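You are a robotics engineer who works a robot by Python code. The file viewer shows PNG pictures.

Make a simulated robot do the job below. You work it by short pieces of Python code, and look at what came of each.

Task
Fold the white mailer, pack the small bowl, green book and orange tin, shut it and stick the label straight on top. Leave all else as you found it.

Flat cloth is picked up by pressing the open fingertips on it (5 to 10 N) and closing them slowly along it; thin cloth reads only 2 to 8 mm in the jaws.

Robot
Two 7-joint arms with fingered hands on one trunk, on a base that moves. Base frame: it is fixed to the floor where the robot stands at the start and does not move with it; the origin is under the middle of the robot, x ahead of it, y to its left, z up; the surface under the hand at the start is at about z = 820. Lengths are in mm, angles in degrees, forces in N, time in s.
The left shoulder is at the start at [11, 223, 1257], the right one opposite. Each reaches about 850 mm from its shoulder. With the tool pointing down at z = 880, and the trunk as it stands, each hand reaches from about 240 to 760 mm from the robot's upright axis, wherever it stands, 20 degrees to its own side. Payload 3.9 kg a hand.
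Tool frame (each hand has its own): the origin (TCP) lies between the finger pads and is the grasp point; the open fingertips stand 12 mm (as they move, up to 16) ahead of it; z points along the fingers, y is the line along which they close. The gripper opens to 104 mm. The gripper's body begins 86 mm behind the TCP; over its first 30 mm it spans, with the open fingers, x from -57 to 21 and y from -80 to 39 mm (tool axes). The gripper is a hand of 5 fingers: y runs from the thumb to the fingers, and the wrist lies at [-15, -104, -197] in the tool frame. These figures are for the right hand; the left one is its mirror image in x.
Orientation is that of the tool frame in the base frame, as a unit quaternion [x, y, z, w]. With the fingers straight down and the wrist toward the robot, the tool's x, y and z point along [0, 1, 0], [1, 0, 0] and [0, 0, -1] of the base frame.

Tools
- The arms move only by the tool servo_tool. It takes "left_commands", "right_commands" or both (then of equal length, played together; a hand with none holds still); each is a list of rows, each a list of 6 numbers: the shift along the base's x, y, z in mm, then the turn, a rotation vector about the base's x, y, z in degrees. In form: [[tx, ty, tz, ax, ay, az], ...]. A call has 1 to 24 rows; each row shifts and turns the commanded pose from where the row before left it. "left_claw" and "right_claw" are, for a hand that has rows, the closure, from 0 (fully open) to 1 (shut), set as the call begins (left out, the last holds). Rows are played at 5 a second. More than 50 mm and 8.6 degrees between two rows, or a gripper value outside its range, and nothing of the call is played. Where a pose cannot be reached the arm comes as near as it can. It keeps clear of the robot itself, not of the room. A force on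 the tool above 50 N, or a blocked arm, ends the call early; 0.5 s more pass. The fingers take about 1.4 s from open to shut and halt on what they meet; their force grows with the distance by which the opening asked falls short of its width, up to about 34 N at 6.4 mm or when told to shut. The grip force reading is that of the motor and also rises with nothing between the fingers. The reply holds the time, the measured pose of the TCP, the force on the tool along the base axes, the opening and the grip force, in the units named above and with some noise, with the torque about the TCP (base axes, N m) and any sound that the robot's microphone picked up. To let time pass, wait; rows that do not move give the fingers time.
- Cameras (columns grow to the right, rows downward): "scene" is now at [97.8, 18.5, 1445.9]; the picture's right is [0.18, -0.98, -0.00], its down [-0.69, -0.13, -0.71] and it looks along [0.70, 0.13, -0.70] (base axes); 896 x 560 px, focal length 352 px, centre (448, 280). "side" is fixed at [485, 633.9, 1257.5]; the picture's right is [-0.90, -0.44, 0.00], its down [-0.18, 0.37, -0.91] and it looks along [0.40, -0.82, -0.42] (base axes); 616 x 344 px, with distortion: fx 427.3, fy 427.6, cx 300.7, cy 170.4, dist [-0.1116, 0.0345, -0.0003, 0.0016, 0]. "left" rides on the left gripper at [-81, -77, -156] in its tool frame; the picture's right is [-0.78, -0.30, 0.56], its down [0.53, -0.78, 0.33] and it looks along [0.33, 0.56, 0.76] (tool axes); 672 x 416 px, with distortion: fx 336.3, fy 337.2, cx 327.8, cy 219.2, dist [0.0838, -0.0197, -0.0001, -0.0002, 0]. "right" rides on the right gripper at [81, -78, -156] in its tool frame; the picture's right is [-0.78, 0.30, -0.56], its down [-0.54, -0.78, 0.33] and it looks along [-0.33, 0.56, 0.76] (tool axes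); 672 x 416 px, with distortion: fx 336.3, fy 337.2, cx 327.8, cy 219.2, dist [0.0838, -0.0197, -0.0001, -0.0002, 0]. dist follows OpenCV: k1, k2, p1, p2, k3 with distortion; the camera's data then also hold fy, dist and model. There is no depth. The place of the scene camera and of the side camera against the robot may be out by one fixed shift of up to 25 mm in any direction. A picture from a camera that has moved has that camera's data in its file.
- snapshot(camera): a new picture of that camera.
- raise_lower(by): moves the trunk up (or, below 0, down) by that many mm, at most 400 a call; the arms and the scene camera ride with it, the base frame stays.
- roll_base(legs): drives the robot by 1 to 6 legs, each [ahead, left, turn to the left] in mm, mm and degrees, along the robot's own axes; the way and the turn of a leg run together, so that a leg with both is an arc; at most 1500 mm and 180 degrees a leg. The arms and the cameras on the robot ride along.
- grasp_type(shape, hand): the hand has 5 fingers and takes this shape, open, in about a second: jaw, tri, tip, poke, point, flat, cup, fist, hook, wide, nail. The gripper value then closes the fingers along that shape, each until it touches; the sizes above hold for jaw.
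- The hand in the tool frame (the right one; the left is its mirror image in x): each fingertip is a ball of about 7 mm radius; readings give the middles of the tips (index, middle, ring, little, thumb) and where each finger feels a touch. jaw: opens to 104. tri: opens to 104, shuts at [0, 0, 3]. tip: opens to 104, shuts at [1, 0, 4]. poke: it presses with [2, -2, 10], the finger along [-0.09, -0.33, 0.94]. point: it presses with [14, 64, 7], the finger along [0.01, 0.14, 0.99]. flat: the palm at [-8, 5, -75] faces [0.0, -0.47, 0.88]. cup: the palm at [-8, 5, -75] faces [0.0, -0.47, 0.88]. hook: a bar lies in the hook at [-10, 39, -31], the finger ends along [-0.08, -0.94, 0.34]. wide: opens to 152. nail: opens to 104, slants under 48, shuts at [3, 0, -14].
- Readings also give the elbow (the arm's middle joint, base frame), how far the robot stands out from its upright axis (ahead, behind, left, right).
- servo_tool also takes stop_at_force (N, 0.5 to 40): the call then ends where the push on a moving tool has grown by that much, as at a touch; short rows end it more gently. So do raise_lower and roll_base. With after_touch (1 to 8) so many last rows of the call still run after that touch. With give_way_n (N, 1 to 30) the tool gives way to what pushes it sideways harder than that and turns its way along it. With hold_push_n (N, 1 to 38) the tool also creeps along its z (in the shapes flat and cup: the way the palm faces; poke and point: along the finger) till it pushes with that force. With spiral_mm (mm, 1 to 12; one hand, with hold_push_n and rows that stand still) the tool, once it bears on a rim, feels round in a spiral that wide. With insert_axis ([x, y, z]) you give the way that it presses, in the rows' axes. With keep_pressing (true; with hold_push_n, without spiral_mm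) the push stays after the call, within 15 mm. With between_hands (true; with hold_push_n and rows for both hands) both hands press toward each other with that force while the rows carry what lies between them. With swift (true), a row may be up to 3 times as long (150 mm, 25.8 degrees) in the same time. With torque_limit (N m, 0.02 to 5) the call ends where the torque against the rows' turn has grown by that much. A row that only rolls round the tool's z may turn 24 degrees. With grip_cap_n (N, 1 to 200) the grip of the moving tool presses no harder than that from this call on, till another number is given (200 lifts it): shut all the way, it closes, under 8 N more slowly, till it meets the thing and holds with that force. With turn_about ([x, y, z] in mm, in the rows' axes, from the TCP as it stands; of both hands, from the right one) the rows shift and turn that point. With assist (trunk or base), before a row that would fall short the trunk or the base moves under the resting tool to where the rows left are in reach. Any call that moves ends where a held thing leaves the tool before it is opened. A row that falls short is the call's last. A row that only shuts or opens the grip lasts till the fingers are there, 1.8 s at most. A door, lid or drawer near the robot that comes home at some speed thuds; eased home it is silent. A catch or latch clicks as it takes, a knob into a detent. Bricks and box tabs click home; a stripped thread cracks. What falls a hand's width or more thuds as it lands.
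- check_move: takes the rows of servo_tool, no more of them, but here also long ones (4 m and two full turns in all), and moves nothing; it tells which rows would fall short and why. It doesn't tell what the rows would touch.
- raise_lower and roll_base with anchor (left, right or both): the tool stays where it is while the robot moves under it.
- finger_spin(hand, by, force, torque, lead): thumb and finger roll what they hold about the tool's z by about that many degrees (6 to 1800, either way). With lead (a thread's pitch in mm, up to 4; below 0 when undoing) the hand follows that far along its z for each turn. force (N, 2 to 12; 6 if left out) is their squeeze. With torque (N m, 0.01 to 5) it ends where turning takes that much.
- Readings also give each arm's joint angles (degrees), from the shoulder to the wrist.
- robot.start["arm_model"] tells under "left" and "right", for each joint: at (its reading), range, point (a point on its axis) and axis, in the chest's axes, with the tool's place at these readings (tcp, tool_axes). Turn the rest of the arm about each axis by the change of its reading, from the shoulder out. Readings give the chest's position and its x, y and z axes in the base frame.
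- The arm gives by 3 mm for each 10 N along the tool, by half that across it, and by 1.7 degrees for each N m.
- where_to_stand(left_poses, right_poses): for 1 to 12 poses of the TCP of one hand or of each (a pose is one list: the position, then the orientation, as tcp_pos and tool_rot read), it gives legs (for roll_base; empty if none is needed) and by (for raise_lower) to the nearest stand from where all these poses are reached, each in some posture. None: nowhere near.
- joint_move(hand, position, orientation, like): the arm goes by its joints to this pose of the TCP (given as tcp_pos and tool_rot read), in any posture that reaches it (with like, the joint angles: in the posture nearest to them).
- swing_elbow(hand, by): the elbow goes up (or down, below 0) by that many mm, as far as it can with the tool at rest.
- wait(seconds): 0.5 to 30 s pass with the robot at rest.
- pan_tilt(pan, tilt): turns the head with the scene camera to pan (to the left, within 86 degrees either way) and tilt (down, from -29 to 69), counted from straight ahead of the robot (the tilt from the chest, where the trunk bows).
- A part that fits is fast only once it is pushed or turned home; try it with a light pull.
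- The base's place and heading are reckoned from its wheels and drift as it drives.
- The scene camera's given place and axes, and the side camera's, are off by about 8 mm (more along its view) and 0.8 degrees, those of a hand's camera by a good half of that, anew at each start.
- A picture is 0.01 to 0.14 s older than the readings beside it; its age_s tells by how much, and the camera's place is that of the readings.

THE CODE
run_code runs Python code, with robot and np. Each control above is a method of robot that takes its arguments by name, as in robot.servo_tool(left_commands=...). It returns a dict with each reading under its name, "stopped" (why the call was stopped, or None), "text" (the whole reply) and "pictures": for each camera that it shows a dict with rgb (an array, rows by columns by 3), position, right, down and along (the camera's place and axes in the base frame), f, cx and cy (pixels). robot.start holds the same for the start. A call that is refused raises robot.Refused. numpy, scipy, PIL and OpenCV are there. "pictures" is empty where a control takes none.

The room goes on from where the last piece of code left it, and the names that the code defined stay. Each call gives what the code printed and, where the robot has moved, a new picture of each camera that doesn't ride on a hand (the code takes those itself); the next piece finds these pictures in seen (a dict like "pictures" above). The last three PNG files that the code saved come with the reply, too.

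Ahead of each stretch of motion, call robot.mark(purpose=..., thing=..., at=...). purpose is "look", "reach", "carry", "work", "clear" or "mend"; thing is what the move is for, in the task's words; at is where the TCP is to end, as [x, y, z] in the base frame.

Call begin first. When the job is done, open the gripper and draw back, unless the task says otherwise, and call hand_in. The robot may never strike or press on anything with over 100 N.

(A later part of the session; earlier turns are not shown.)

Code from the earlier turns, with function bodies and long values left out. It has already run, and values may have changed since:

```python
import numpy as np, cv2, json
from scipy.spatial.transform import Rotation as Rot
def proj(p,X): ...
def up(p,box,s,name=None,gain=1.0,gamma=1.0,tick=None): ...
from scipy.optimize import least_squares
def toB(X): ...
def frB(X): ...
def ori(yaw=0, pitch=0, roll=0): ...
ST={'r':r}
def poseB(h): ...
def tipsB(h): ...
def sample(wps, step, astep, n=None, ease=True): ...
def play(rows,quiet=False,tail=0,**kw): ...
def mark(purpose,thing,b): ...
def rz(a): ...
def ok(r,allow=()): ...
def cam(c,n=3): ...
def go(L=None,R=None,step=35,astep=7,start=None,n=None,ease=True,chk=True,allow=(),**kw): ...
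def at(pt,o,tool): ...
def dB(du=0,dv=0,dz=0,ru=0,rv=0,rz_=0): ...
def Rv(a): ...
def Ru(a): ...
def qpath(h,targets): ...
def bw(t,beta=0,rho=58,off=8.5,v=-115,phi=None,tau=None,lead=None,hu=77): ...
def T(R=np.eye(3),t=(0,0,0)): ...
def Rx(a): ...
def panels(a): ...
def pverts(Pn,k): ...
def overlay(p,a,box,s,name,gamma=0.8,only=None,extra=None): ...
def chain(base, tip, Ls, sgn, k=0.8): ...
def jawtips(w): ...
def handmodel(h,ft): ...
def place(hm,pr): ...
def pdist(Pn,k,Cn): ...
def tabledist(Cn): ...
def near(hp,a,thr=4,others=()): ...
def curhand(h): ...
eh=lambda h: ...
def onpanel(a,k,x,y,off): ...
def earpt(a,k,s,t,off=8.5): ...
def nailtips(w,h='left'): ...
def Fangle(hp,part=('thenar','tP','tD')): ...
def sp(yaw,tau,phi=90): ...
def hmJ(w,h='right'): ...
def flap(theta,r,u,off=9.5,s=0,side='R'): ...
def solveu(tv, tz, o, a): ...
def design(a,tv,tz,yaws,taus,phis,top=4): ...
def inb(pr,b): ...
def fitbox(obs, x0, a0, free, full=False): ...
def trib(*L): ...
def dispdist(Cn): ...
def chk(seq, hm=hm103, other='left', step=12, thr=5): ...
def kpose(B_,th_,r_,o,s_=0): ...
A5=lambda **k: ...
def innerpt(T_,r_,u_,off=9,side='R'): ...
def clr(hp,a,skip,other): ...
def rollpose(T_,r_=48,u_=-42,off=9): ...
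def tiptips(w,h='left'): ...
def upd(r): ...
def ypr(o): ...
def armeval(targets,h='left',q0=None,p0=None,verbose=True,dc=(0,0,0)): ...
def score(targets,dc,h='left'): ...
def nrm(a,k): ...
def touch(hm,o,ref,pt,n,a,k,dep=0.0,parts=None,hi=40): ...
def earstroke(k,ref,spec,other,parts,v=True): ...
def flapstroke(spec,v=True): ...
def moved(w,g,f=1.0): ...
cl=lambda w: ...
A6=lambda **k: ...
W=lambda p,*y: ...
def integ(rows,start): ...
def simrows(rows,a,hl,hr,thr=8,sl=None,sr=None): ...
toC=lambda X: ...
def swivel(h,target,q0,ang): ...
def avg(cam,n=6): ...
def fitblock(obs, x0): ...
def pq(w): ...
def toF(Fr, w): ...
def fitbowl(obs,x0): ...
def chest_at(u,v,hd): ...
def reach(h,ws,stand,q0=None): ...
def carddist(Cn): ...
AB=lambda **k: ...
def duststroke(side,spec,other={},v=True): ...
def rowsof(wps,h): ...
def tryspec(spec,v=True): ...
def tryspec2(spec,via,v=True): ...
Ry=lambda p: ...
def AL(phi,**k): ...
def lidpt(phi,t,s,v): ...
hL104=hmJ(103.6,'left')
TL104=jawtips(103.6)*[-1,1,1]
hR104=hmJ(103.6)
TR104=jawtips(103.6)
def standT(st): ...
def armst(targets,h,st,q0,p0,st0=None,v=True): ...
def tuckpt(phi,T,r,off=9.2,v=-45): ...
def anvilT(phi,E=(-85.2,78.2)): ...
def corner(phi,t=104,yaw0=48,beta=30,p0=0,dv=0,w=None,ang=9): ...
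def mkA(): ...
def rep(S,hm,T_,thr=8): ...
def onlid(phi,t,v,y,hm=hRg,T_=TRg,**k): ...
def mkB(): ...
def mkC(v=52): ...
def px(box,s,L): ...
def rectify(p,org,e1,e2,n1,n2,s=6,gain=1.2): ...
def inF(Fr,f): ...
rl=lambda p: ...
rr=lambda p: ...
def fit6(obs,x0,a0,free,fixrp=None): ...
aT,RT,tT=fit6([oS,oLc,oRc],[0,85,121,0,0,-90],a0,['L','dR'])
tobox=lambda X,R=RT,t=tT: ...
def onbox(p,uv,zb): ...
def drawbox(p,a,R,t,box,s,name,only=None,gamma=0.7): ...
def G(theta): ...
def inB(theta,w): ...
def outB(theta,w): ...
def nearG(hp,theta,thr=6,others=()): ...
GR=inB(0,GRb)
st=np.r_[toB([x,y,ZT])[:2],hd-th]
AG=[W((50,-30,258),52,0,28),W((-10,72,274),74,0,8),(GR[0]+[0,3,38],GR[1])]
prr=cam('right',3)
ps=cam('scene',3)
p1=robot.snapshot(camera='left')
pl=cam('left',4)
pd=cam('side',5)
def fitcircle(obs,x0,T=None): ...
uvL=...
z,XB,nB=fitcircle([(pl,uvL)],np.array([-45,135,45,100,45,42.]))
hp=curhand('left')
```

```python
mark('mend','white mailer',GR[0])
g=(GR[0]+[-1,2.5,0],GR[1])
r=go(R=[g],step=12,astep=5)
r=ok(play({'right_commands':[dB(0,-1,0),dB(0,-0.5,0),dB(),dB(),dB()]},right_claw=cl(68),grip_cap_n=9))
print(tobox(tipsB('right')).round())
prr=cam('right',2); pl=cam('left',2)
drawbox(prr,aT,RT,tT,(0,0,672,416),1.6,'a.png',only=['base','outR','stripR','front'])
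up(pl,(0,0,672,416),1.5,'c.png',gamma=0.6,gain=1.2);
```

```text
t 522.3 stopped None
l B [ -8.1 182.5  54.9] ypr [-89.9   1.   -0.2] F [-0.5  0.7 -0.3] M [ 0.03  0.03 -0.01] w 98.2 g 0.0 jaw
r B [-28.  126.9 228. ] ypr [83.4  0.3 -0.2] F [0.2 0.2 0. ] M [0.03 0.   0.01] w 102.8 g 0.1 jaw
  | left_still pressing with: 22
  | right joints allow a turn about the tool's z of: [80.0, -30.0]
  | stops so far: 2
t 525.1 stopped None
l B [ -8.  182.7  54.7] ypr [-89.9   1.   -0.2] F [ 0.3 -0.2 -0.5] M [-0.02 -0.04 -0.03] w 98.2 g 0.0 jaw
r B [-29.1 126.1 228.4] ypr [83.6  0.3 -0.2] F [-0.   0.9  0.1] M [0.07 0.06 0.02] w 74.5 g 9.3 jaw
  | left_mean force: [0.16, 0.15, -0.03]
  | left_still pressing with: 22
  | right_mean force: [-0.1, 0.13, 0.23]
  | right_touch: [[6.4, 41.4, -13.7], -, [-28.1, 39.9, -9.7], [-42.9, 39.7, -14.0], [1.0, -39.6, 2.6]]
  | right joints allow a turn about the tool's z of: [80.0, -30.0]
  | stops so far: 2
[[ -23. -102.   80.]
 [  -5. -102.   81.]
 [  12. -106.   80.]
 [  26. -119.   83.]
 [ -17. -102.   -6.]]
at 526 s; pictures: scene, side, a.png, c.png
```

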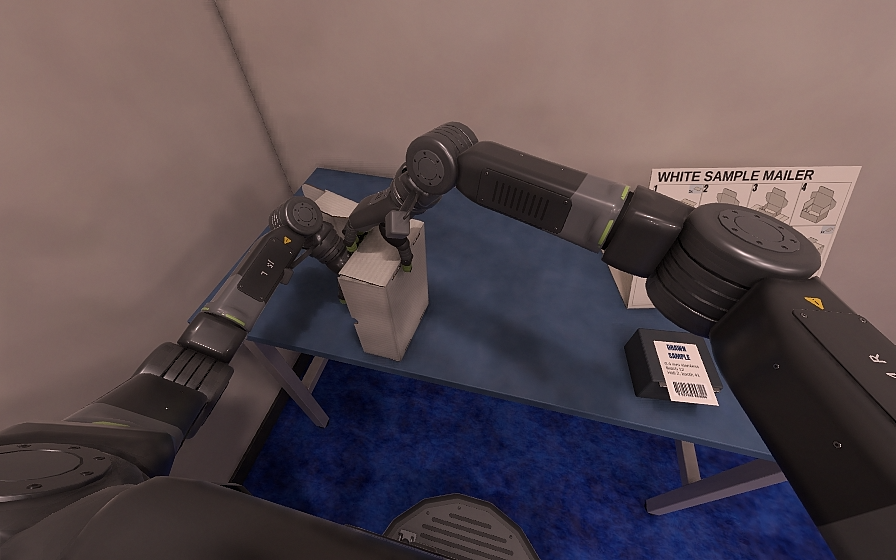

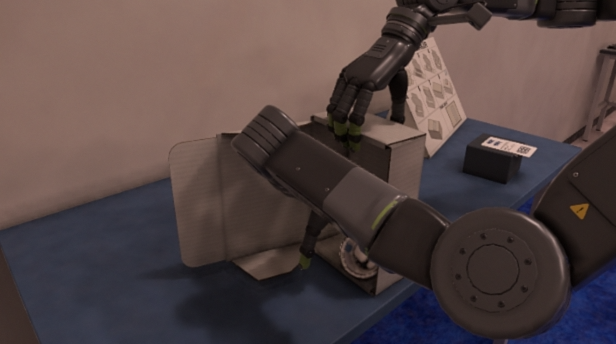

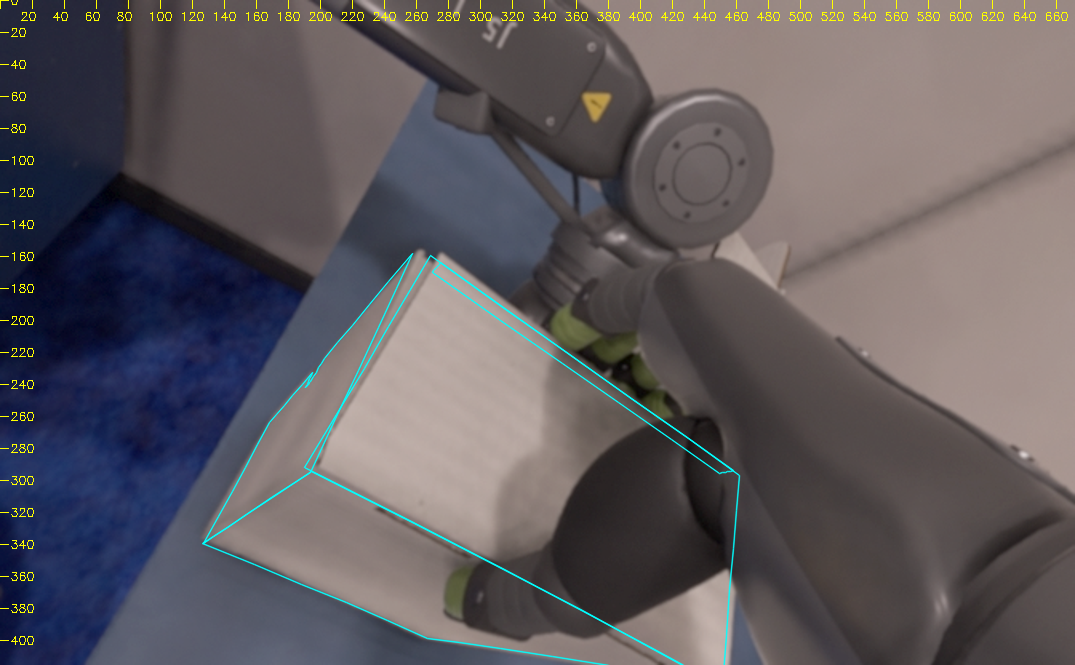

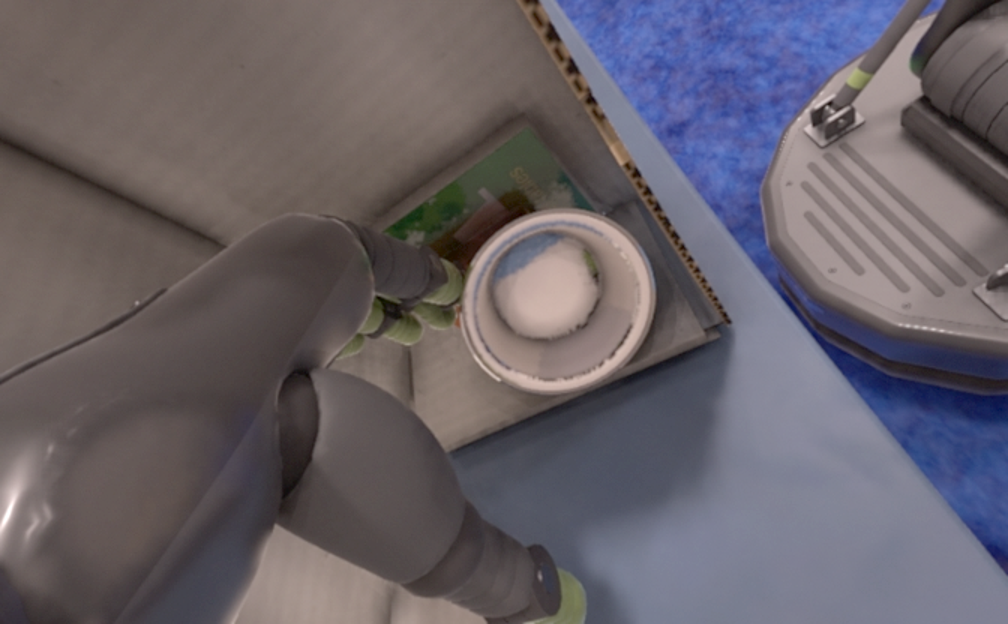

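```python
Rg=outB(0,poseB('right')); Lb=outB(0,poseB('left'))
TH1=np.linspace(0,40,11)[1:]; R1=[inB(t,Rg) for t in TH1]; R1=[(p+[0,0,-1.0],o) for p,o in R1]; L1=[inB(t,Lb) for t in TH1]
def rows2(Ls,Rs):
    out={}
    for h,ws in (('left',Ls),('right',Rs)):
        if ws: out.update(rowsof(ws,h))
    return out
ts=np.cumsum([1,2,3,3.5,4,4,4,4,4,4,3.5,2,1]); R1=[inB(t,Rg) for t in ts]; R1=[(p+[0,0,-1.0],o) for p,o in R1]; L1=[inB(t,Lb) for t in ts]
rows=rows2(L1,R1); c=robot.check_move(**rows); assert 'every row' in c['text'],c['text']
mark('mend','white mailer',R1[-1][0])
r=ok(play(rows))
ps=cam('scene',3); pl=cam('left',2); prr=cam('right',2); R_,t_=G(40)
drawbox(ps,aT,R_,t_,(300,120,560,380),4,'a.png',only=['base','outR','front','lid','dR'])
up(pl,(0,0,672,416),1.6,'b.png',gamma=0.6,gain=1.2)
drawbox(prr,aT,R_,t_,(0,0,672,416),1.6,'c.png',only=['base','outR','stripR','front'])
```

```text
t 531.2 stopped None
l B [ -5.1 158.1 106.2] ypr [-81.8 -38.8   5.1] F [ 0.3  0.4 -1.5] M [-0.01  0.01  0.04] w 98.2 g 0.1 jaw
r B [-18.5   0.6 200.1] ypr [89.9 39.7 -0. ] F [ 0.7 -2.7  1.9] M [-0.2   0.08  0.  ] w 75.5 g 9.3 jaw
  | right_touch: [[8.2, 41.0, -13.1], -, [-29.0, 41.1, -8.8], -, [-0.7, -38.5, 2.2]]
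  | left joints allow a turn about the tool's z of: [100.0, -40.0]
  | right joints allow a turn about the tool's z of: [20.0, -130.0]
  | stops so far: 2
at 531 s; pictures: scene, side, a.png, b.png, c.png
```

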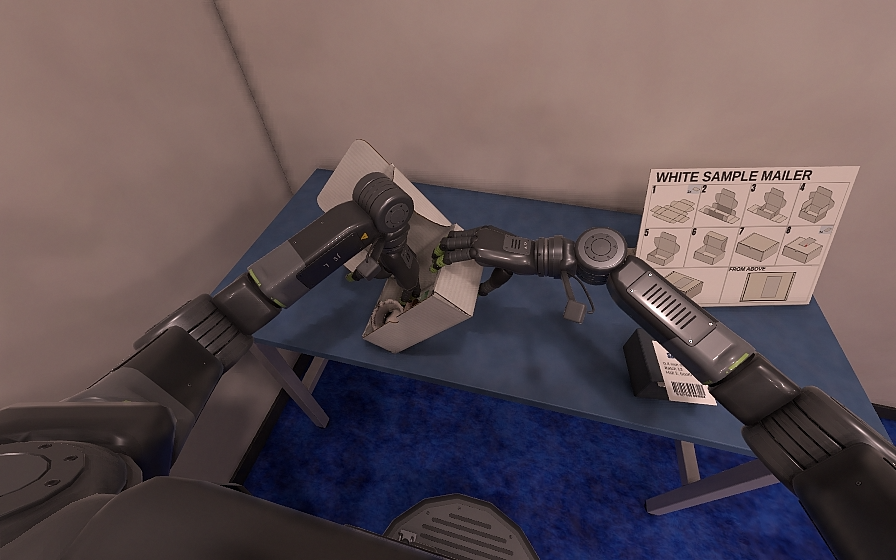

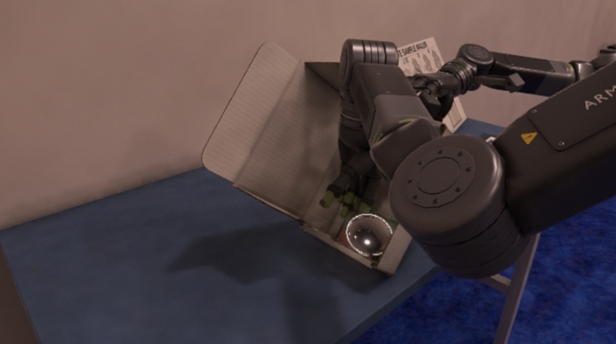

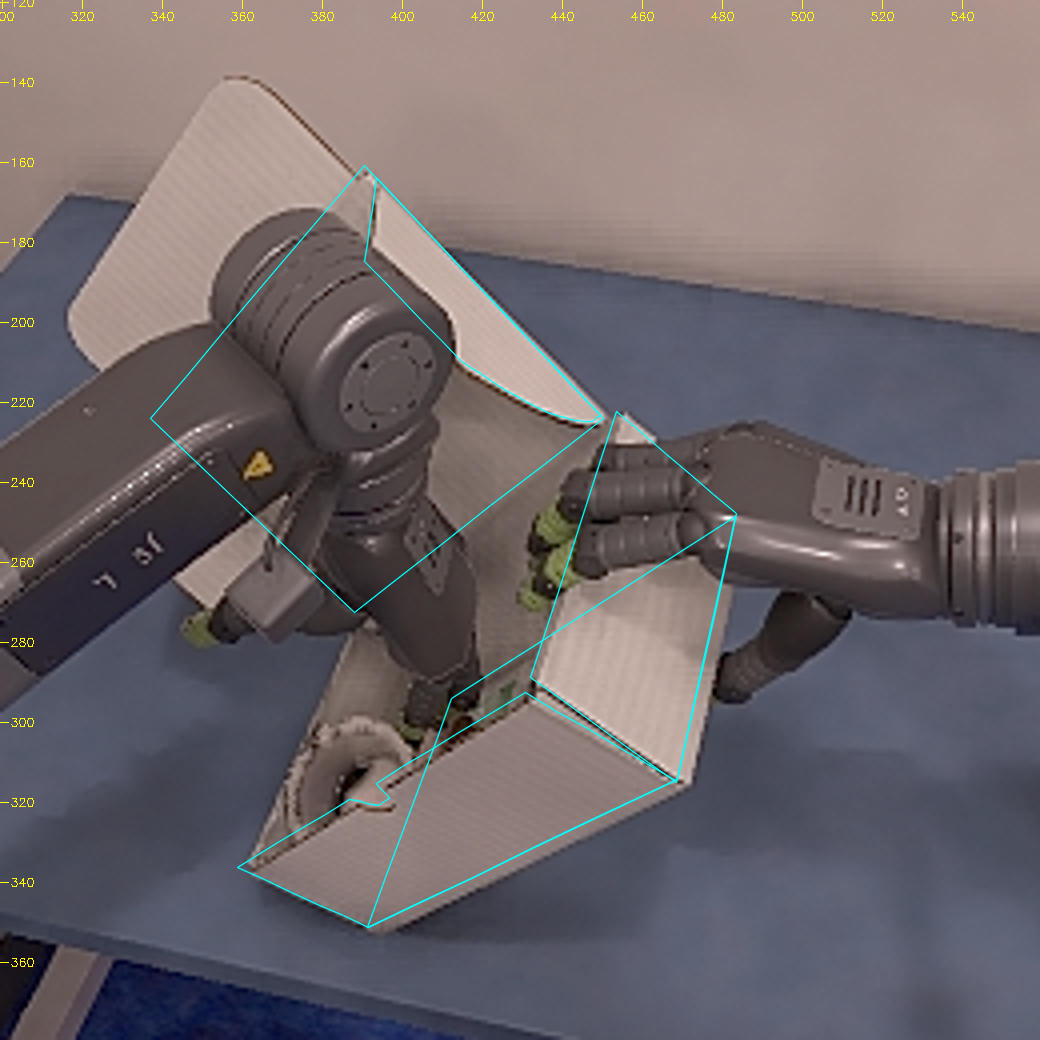

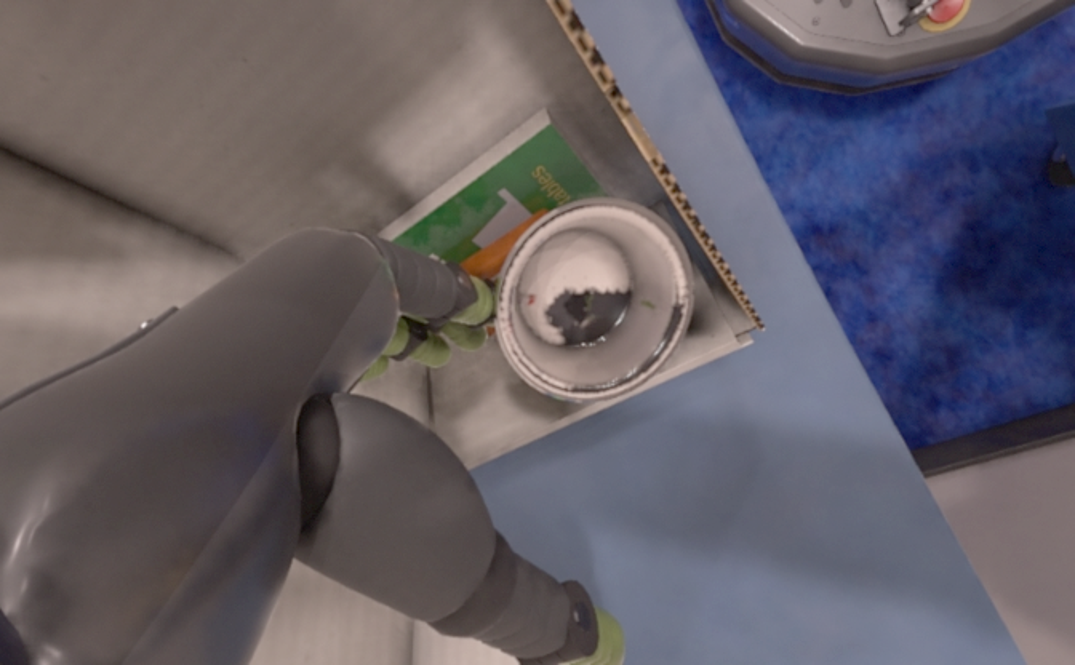

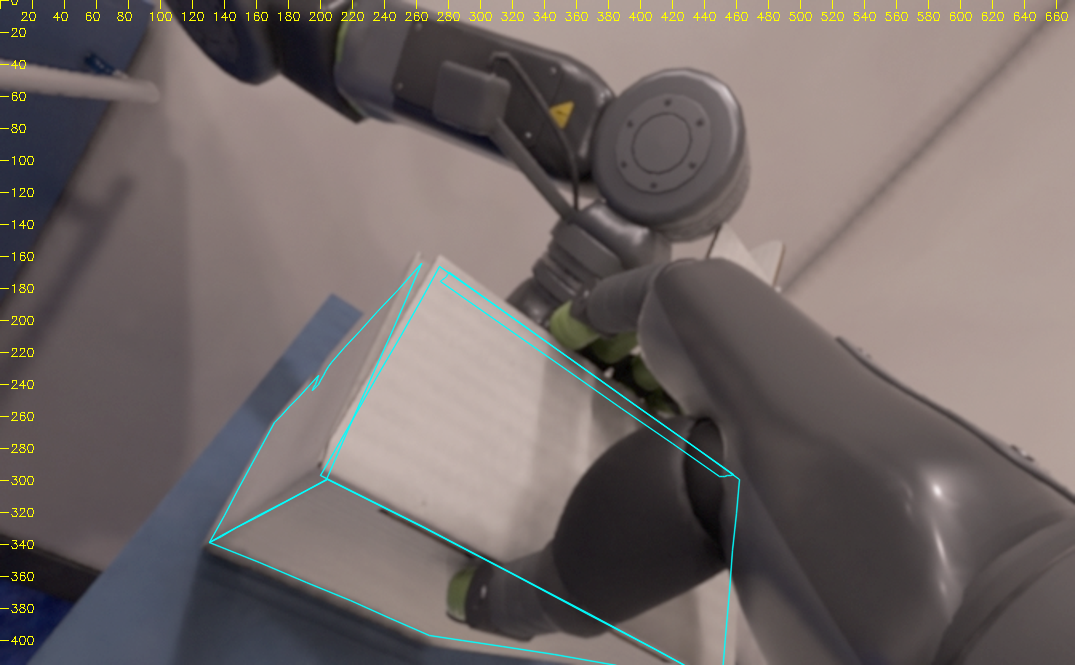

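```python
Lb=outB(40,poseB('left')); oz=rz(5.0)@Lb[1]
print((TL104@Lb[1].T+Lb[0]).round().tolist())
E1=(Lb[0]+[16,-12,4],oz); E2=(Lb[0]+[13,-12,60],oz); print((TL104@E1[1].T+E1[0]).round().tolist(),(E1[0]+oz@[15,-104,-197]).round(),(Lb[0]+Lb[1]@[15,-104,-197]).round())
oz=rz(-5.0)@Lb[1]; E1=(Lb[0]+[16,-12,4],oz); E2=(Lb[0]+[13,-12,60],oz); print((TL104@E1[1].T+E1[0]).round().tolist(),(E1[0]+oz@[15,-104,-197]).round())
LWT=W((-50,205,172),-90,-4,0); LE=[inB(40,E1),inB(40,E2),W((-26,208,168),-86,-22,2),LWT]
for w in sample([poseB('left')]+LE,15,6):
    s_=nearG(place(hL104,w),40,thr=8,others=[curhand('right')])
    if s_.strip(): print(w[0].round(),s_)
print('--- lowering')
def lower(theta,yw,pt,ov=17,dz=0):
    R,t=G(theta); p=R@np.array([-18,-121+ov,-8.])+t; p[2]=max(p[2]+dz,9.5); return at(p,ori(yw,pt,0),TR104[4])
LOW=[(43,89,42),(50,85,46),(60,79,50),(70,73,53),(78,69,54),(86,67,54)]
RL=[lower(*s) for s in LOW]
for s,w in zip(LOW,RL): print(s,w[0].round(),nearG(place(hR104,w),s[0],thr=10,others=[place(hL104,LWT)]),'| L',nearG(place(hL104,LWT),s[0],thr=12))
print(robot.check_move(**rowsof(RL,'right'))['text'][:300]); print(robot.check_move(**rowsof(LE,'left'))['text'][:300])
armst(RL,'right',st,ST['r']['right_joint angles'],poseB('right')); print(ST['r']['right_joint angles'],toB(ST['r']['right_elbow']).round())
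```

```text
[[-4.0, 67.0, 40.0], [13.0, 68.0, 40.0], [30.0, 64.0, 42.0], [44.0, 45.0, 46.0], [-11.0, 67.0, 157.0]]
[[12.0, 55.0, 44.0], [28.0, 57.0, 44.0], [46.0, 55.0, 46.0], [62.0, 37.0, 50.0], [4.0, 55.0, 161.0]] [  32. -142.  210.] [  -1. -131.  206.]
[[12.0, 55.0, 44.0], [29.0, 54.0, 44.0], [45.0, 49.0, 46.0], [58.0, 29.0, 50.0], [5.0, 56.0, 161.0]] [  -2. -142.  210.]
[ -5. 158. 106.] dR:{J6: -24} 
[  0. 157. 110.] dR:{wrist: 6, J6: -23} 
[ 11. 154. 118.] dR:{wrist: 2, J6: -20} 
[ 10. 164. 127.] dR:{wrist: 5, J6: -16} 
[  9. 175. 136.] dR:{J6: -9} 
[  9. 186. 145.] dR:{J6: 0} 
--- lowering
(43, 89, 42) [-18.   3. 200.] base:{tP: 1, tD: -2} eFR:{tP: 8, tD: 6} outR:{tP: 1, tD: -2} inR:{tP: 9, tD: 3}  | L  
(50, 85, 46) [-15. -19. 182.] base:{tP: 0, tD: -3} eFR:{tP: 6, tD: 5} outR:{tP: 0, tD: -3} inR:{tP: 8, tD: 2}  | L  
(60, 79, 50) [-11. -44. 152.] base:{tP: -1, tD: -4} eFR:{tP: 4, tD: 3} dR:{lM: 7, lD: 6} outR:{tP: -2, tD: -4} inR:{tP: 6, tD: 1}  | L  
(70, 73, 53) [ -8. -62. 118.] base:{tP: -3, tD: -7} eFR:{tP: 1, tD: 1} dR:{lM: 5, lD: 5} outR:{tP: -4, tD: -7} inR:{tP: 4, tD: 0}  | L  
(78, 69, 54) [ -7. -71.  88.] base:{tP: -4, tD: -8} eFR:{tP: -3, tD: -2} dR:{lP: 8, lM: 6, lD: 10} outR:{tP: -6, tD: -8} inR:{tP: 1, tD: -2}  disp 23 | L  
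(86, 67, 54) [ -5. -75.  58.] base:{tP: -3, tD: -7} eFR:{tP: -6, tD: -5} dR:{lP: 10, lM: 10} outR:{tP: -8, tD: -7} inR:{tP: -1, tD: -5} table:tD 2 disp 13 | L  
every row is in reach
right fingertips at the last pose, as now bent (base frame): [[611.0, -79.0, 910.0], [624.0, -91.0, 909.0], [634.0, -106.0, 911.0], [639.0, -121.0, 926.0], [582.0, -122.0, 838.0]]
every row is in reach
left fingertips at the last pose, as now bent (base frame): [[623.0, 120.0, 985.0], [639.0, 115.0, 984.0], [655.0, 108.0, 987.0], [669.0, 104.0, 1007.0], [668.0, 229.0, 995.0]]
[-18.   3. 200.] [89. 42.  0.] q [ 47.  18. -57.  81. 114. -46. -69.] err 0  el [-225. -416.  252.] J6 [  -6. -207.  277.] axis 470
[-15. -19. 182.] [85. 46. -0.] q [ 40.  19. -51.  82. 115. -45. -74.] err 0  el [-254. -424.  227.] J6 [ -19. -234.  244.] axis 465
[-11. -44. 152.] [79. 50. -0.] q [ 30.  19. -42.  82. 115. -45. -81.] err 0  el [-295. -421.  194.] J6 [ -38. -261.  199.] axis 455
[ -8. -62. 118.] [73. 53.  0.] q [ 21.  16. -34.  80. 114. -46. -89.] err 0  el [-333. -405.  169.] J6 [ -59. -277.  153.] axis 442
[ -7. -71.  88.] [69. 54.  0.] q [ 17.  12. -27.  77. 112. -48. -95.] err 0  el [-355. -386.  156.] J6 [ -72. -283.  119.] axis 433
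[ -5. -75.  58.] [67. 54.  0.] q [  15.    9.  -24.   72.  112.  -50. -101.] err 0  el [-362. -370.  150.] J6 [ -78. -284.   90.] axis 427
[50.1, 19.1, -60.3, 81.8, 115.3, -45.5, -67.3] [-218. -424.  265.]
at 531 s; pictures: scene, side
```

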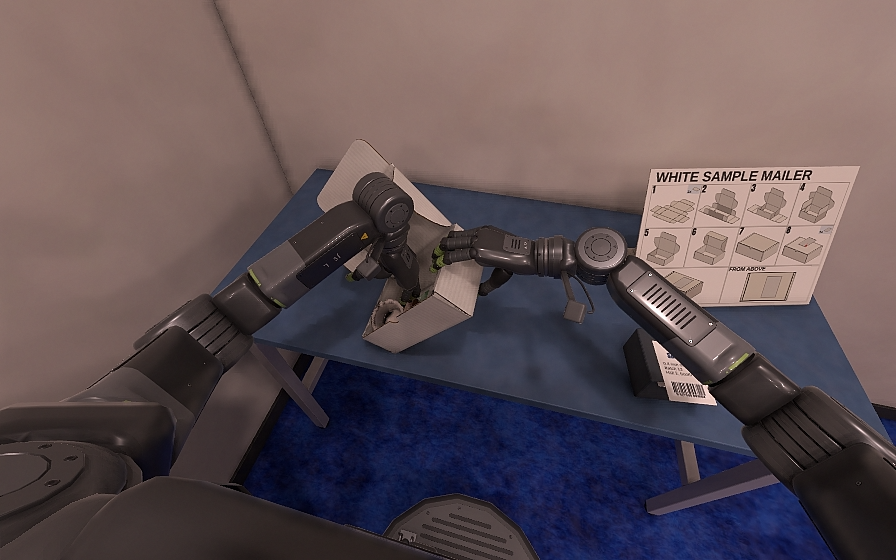

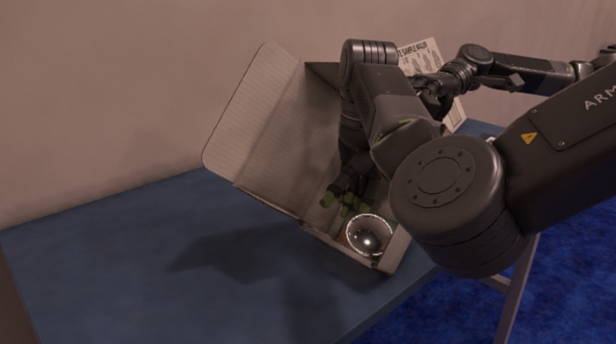

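```python
E1=(Lb[0]+[15,-7,6],oz); E2=(Lb[0]+[11,-8,62],oz)
LE=[inB(40,E1),inB(40,E2),W((-26,208,168),-86,-22,2),LWT]
mark('mend','white mailer',LWT[0])
r=go(L=LE,step=18,astep=6)
ps=cam('scene',3); pl=cam('left',2)
drawbox(ps,aT,R_,t_,(300,120,560,380),4,'a.png',only=['base','outR','front','lid','dR'])
up(pl,(0,0,672,416),1.6,'b.png',gamma=0.6,gain=1.2);
```

```text
t 534.1 stopped None
l B [-50.4 206.8 172.7] ypr [-89.8  -4.    0.3] F [0.3 0.  0.5] M [-0.01 -0.04  0.05] w 98.2 g 0.2 jaw
r B [-19.5   0.8 199.5] ypr [90.  39.8  0.1] F [-1.3 -0.9  0.3] M [-0.14 -0.04 -0.01] w 75.5 g 8.5 jaw
  | right_touch: [[6.7, 40.8, -13.6], -, [-27.9, 40.7, -9.4], [-42.0, 38.8, -16.0], [0.4, -38.7, 2.5]]
  | left joints allow a turn about the tool's z of: [300.0, -80.0]
  | stops so far: 2
at 534 s; pictures: scene, side, a.png, b.png
```

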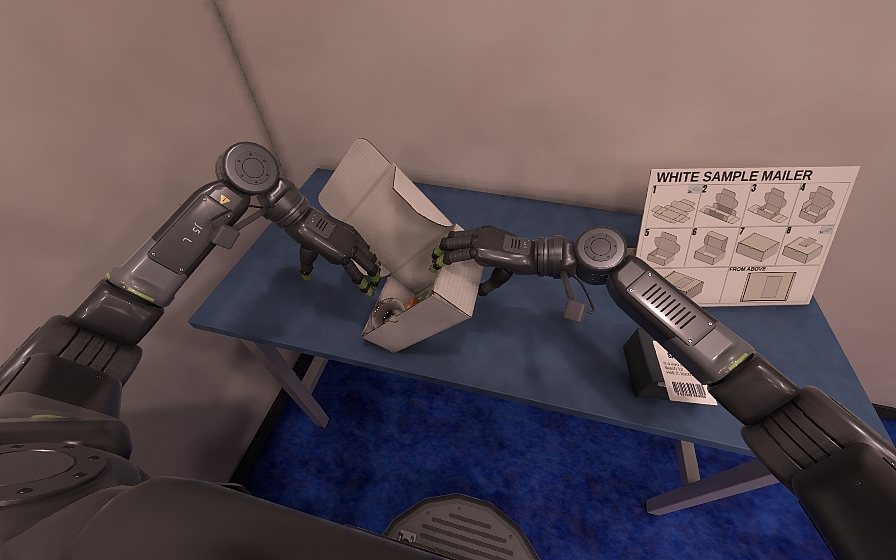

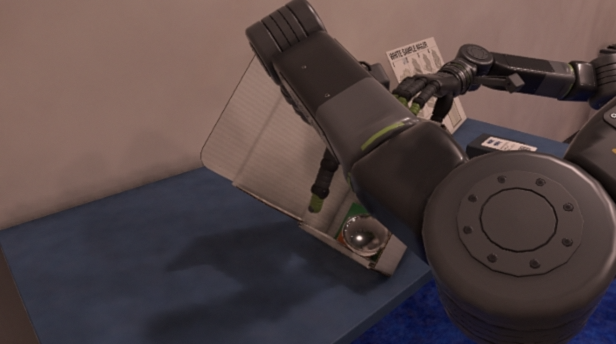

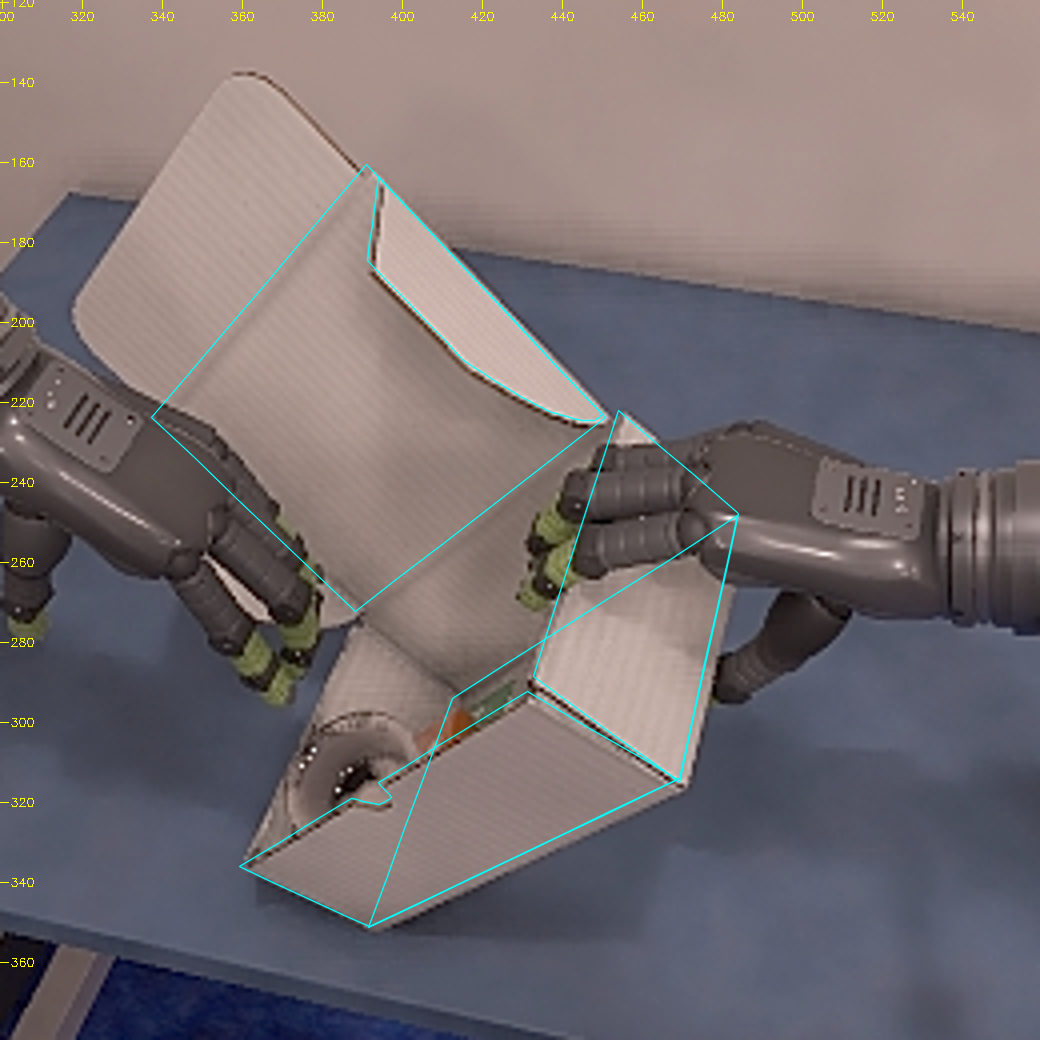

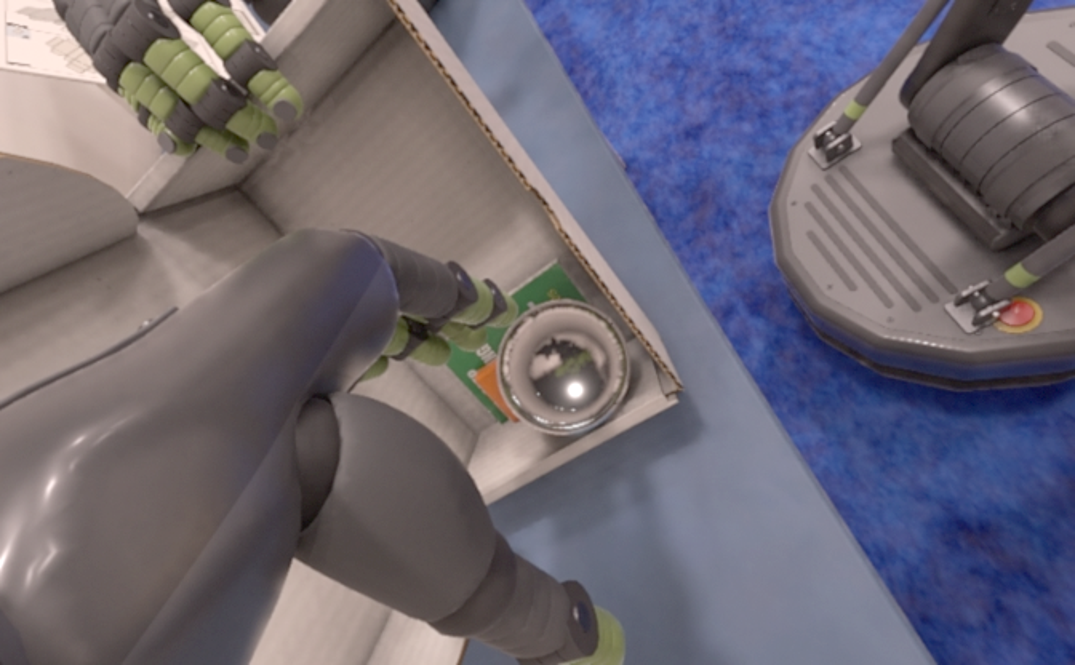

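```python
Rg=outB(40,poseB('right')); R2=[inB(t,Rg) for t in (41.5,44.5,48,51.5,54)]
LOW=[(59,87,55),(66,81,55),(73,75,55),(80,70,55),(86,68,55)]; RL=[lower(*s,ov=19) for s in LOW]
print(robot.check_move(**rowsof(R2+RL,'right'))['text'][:60])
for s,w in zip(LOW,RL): print(s,w[0].round(),nearG(place(hR104,w),s[0]-2,thr=6))
mark('mend','white mailer',RL[-1][0])
r=ok(play(rowsof(R2,'right')))
r=go(R=RL[:3],step=13,astep=4,right_claw=0.0,allow=('left the tool','held'))
ps=cam('scene',2); prr=cam('right',2); R_,t_=G(72)
drawbox(ps,aT,R_,t_,(340,140,620,400),4,'a.png',only=['base','outR','front','lid','dR'])
drawbox(prr,aT,R_,t_,(0,0,672,416),1.6,'c.png',only=['base','outR','stripR','front'])
```

```text
every row is in reach
right fingertips at the last pose, as 
(59, 87, 55) [-17. -44. 157.] base:{tP: 5, tD: 6} outR:{iM: 4, tP: 5, tD: 6} stripR:{iM: 4} 
(66, 81, 55) [-13. -56. 133.] base:{tP: 2, tD: 3} outR:{iP: 2, iM: 2, tP: 2, tD: 3} stripR:{iP: 2, iM: 2} inR:{iP: 5, iM: 4} 
(73, 75, 55) [-10. -65. 107.] base:{tP: -1, tD: 0} outR:{iP: 3, tP: -1, tD: 0} stripR:{iP: 3, iM: 4} inR:{iP: 4, iM: 4, tD: 6} 
(80, 70, 55) [ -7. -71.  80.] base:{tP: -4, tD: -3} eFR:{tP: 3, tD: 4} outR:{iP: 5, tP: -4, tD: -3} stripR:{iP: 4} inR:{iP: 4, tP: 3, tD: 4}  disp 17
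(86, 68, 55) [ -6. -74.  59.] base:{tP: -8, tD: -7} eFR:{tP: -2, tD: -1} outR:{tP: -8, tD: -7} inR:{tP: -1, tD: 0} table:tD 2 disp 12
t 535.5 stopped None
l B [-50.3 206.9 172.4] ypr [-89.8  -4.1   0.2] F [-0.2  1.5 -0.1] M [-0.01 -0.01 -0.02] w 98.2 g 0.1 jaw
r B [-18.6 -43.5 164.5] ypr [90.  54.1 -0.2] F [-0.2 -1.  -0.3] M [-0.08 -0.06  0.  ] w 77.3 g 9.2 jaw
  | right_touch: [[6.8, 40.3, -13.1], -, [-28.3, 40.1, -9.0], [-43.2, 38.8, -16.7], [0.7, -39.7, 2.5]]
  | right joints allow a turn about the tool's z of: [90.0, -110.0]
  | stops so far: 2
t 538.2 stopped None
l B [-50.4 206.8 172.5] ypr [-89.8  -4.1   0.2] F [-0.1 -0.3  0.5] M [ 0.01 -0.05  0.01] w 98.2 g 0.1 jaw
r B [ -9.9 -63.3 106.2] ypr [75.5 54.7 -0.3] F [-0.3 -0.9  1. ] M [-0.03  0.03  0.01] w 93.9 g 0.1 jaw
  | right_touch: [-, -, -, -, [3.2, -45.2, -22.3]]
  | right joints allow a turn about the tool's z of: [80.0, -120.0]
  | stops so far: 2
at 539 s; pictures: scene, side, a.png, c.png
```

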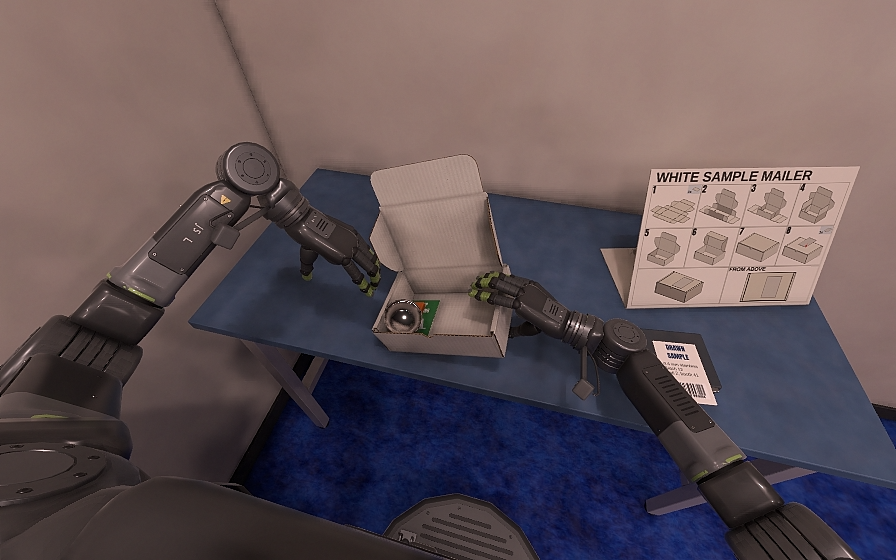

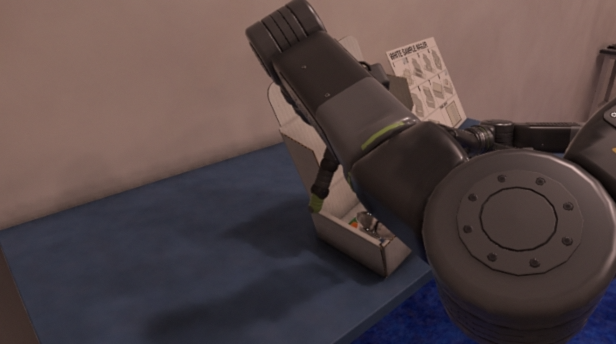

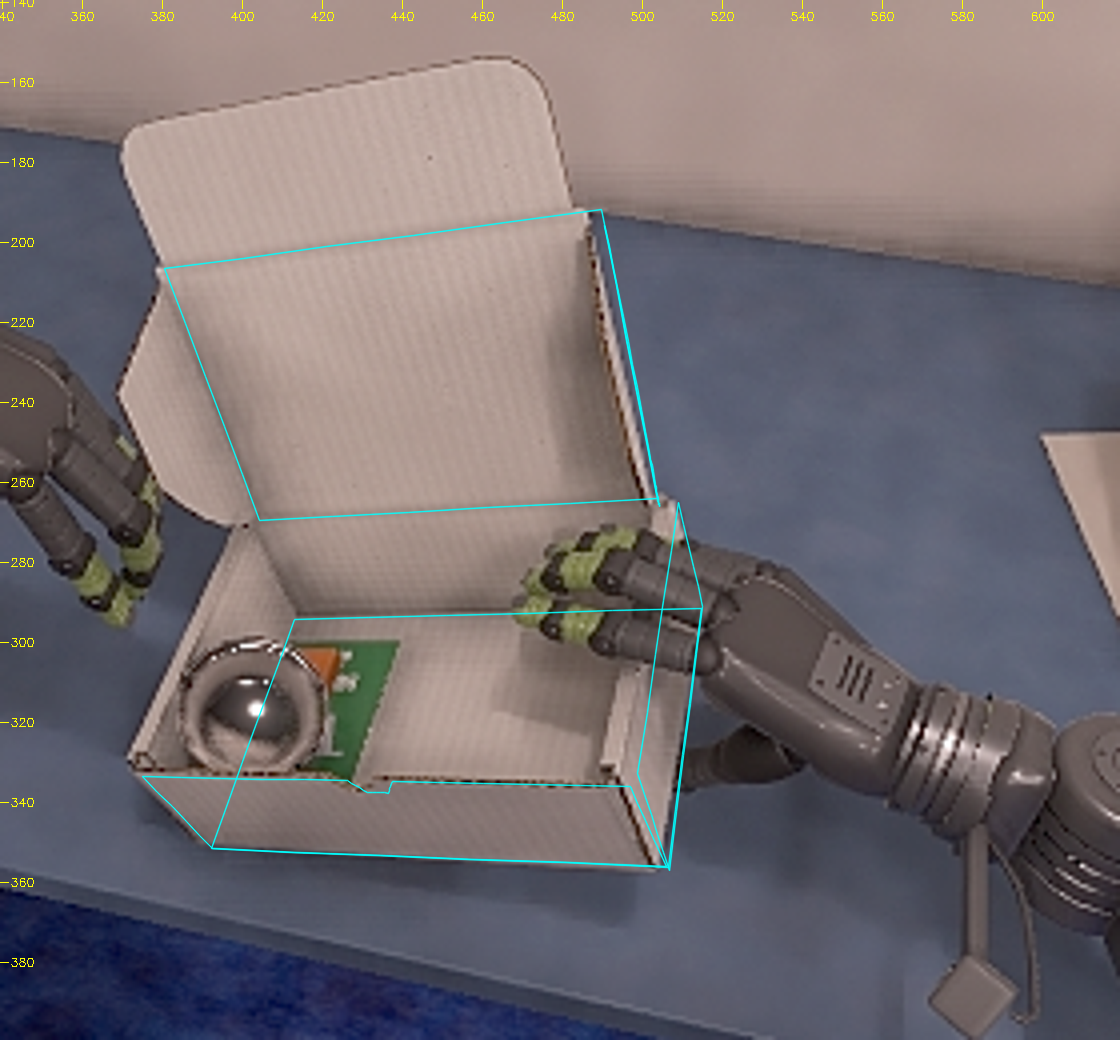

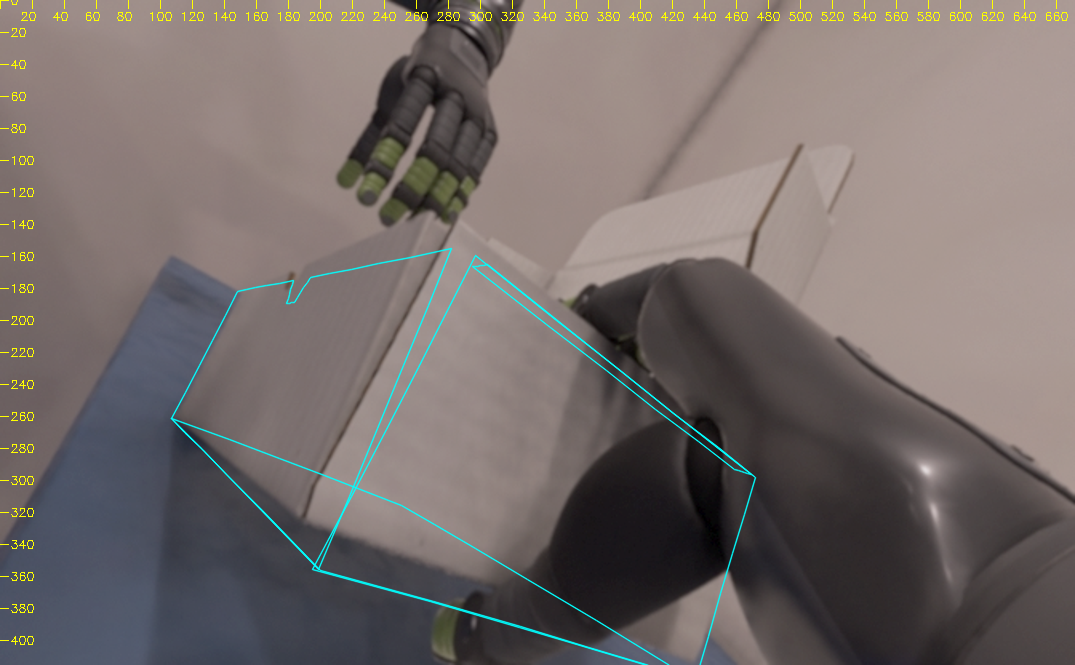

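```python
def thumbat(u,v,z,yw,pt): return at((u,v,z),ori(yw,pt,0),TR104[4])
print(tipsB('right')[4].round(1))
RX=[thumbat(-18,-103,30,70,53),thumbat(-19,-110,11,67,50),thumbat(-23,-125,10.5,64,45),thumbat(-28,-142,11,62,40),thumbat(-30,-152,22,62,36)]
def resttheta(w):
    hp=place(hR104,w); sel=np.array([n in('tD','tP') for n in hp[2]]); Pn=panels(aT)
    for t in np.arange(66,90.1,0.5):
        R,tt=G(t); d=min((pdist(Pn,k,(hp[0][sel]-tt)@R)-hp[1][sel]).min() for k in ('base','outR'))
        if d<=0: return t
    return 90
for w in sample([poseB('right')]+RX,10,4):
    t=resttheta(w); print(w[0].round(),t,nearG(place(hR104,w),t,thr=4))
print(robot.check_move(**rowsof(RX,'right'))['text'][:60])
```

```text
[-18.2 -91.8  60.6]
[-10. -63. 106.] 71.0 base:{tP: -2, tD: -1} outR:{iP: 2, tP: -2, tD: -1} stripR:{iP: 2} 
[ -9. -65. 102.] 72.0 base:{tP: -2, tD: -1} outR:{iP: 2, tP: -2, tD: -1} stripR:{iP: 2} inR:{iP: 4}  disp 30
[ -8. -67.  93.] 74.0 base:{tP: -2, tD: -1} outR:{iP: 2, tP: -2, tD: -1} stripR:{iP: 2} inR:{iP: 2}  disp 26
[ -7. -69.  84.] 76.0 base:{tP: -1, tD: 0} outR:{iP: 3, tP: -2, tD: -1} stripR:{iP: 1} inR:{iP: 1}  disp 22
[ -6. -72.  76.] 78.0 base:{tP: -1, tD: 0} outR:{iP: 2, rP: 4, tP: -2, tD: -1} stripR:{iP: 2, rP: 4} inR:{iP: 2}  disp 20
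[ -6. -74.  67.] 80.0 base:{tP: -1, tD: 0} outR:{iP: 2, rP: 3, tP: -1, tD: 0} stripR:{iP: 2, rP: 3} inR:{iP: 3}  disp 18
[ -5. -76.  58.] 82.0 base:{tP: -1, tD: 0} outR:{iP: 3, rP: 4, tP: -1, tD: 0} stripR:{iP: 2, rP: 3} inR:{iP: 2, rP: 3} table:tD 3 disp 18
[ -5. -84.  55.] 84.5 base:{tD: -1} outR:{tD: -1} table:tD 3 disp 19
[ -6. -92.  53.] 87.0 base:{tD: 0} outR:{tD: -1} table:tD 3 disp 22
[  -7. -101.   51.] 90 dR:{lP: 1, lM: 1} table:tD 3 disp 24
[  -8. -108.   55.] 90 dR:{lP: -3, lM: -3} 
[  -8. -111.   58.] 90 dR:{lP: -4, lM: -4} 
every row is in reach
right fingertips at the last pose, as
at 541 s; pictures: scene, side
```

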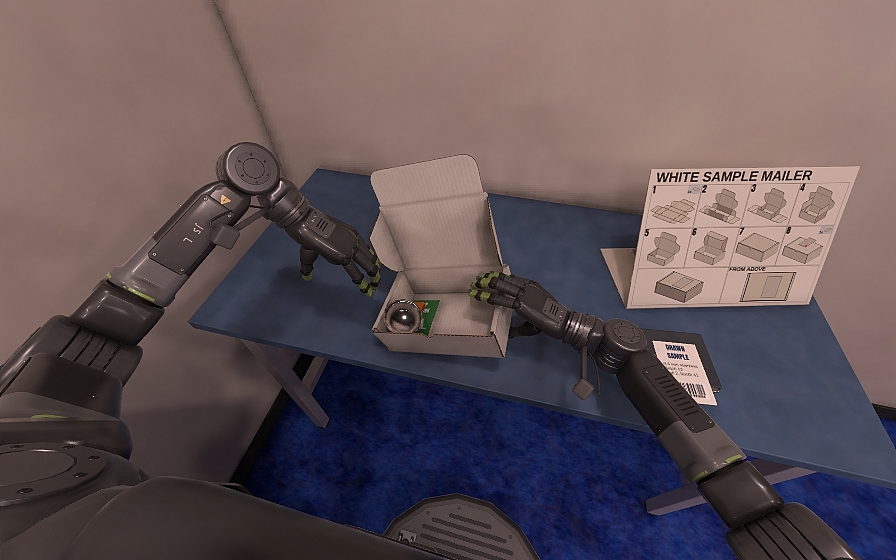

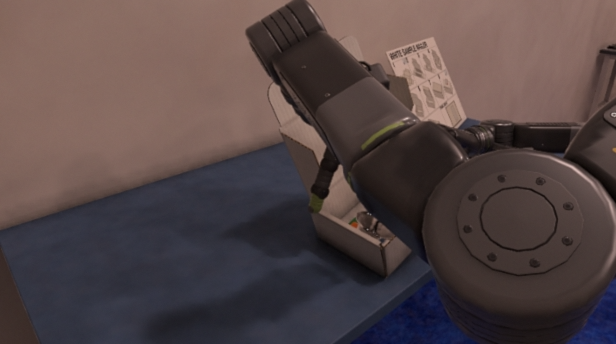

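```python
RX=[thumbat(-18,-103,30,71,53),thumbat(-19,-110,11,69,50),thumbat(-25,-125,10.5,68,45),thumbat(-35,-141,11.5,68,40)]
for w in sample([poseB('right')]+RX,10,4)[5:]:
    t=resttheta(w); print(w[0].round(),t,nearG(place(hR104,w),t,thr=3))
mark('mend','white mailer',RX[-1][0])
r=go(R=RX,step=7,astep=3)
ps=cam('scene',4); prr=cam('right',2); pl=cam('left',3); R_,t_=G(90)
drawbox(ps,aT,R_,t_,(350,160,600,400),4.4,'a.png',only=['base','outR','outL','front','lid','dR','dL'])
drawbox(pl,aT,R_,t_,(120,0,560,330),2.6,'b.png',only=['outL','stripL','stripR','front','dL'])
drawbox(prr,aT,R_,t_,(0,0,672,416),1.6,'c.png',only=['base','outR','stripR','front'])
```

```text
[ -6. -75.  63.] 80.5 base:{tP: 0, tD: 1} outR:{iP: 1, rP: 2, tP: 0, tD: 1} stripR:{iP: 1, rP: 2} inR:{iP: 2, rP: 3}  disp 16
[ -7. -79.  56.] 83.5 base:{tP: 1, tD: -1} outR:{tP: 1, tD: -1} table:tD 3 disp 15
[-10. -88.  54.] 86.0 base:{tD: 0} outR:{tD: 0} table:tD 3 disp 17
[-16. -96.  52.] 90   disp 20
[ -19. -100.   51.] 90   disp 21
t 544.7 stopped None
l B [-50.4 206.8 172.5] ypr [-89.8  -4.1   0.2] F [-0.1  0.6 -1.5] M [-0.02  0.03  0.02] w 98.2 g 0.1 jaw
r B [ -17.8 -100.8   51.7] ypr [67.5 40.3  0. ] F [ 0.1  0.3 -0.4] M [0.   0.   0.01] w 103.8 g 0.0 jaw
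  | right joints allow a turn about the tool's z of: [70.0, -160.0]
  | stops so far: 2
at 545 s; pictures: scene, side, a.png, b.png, c.png
```

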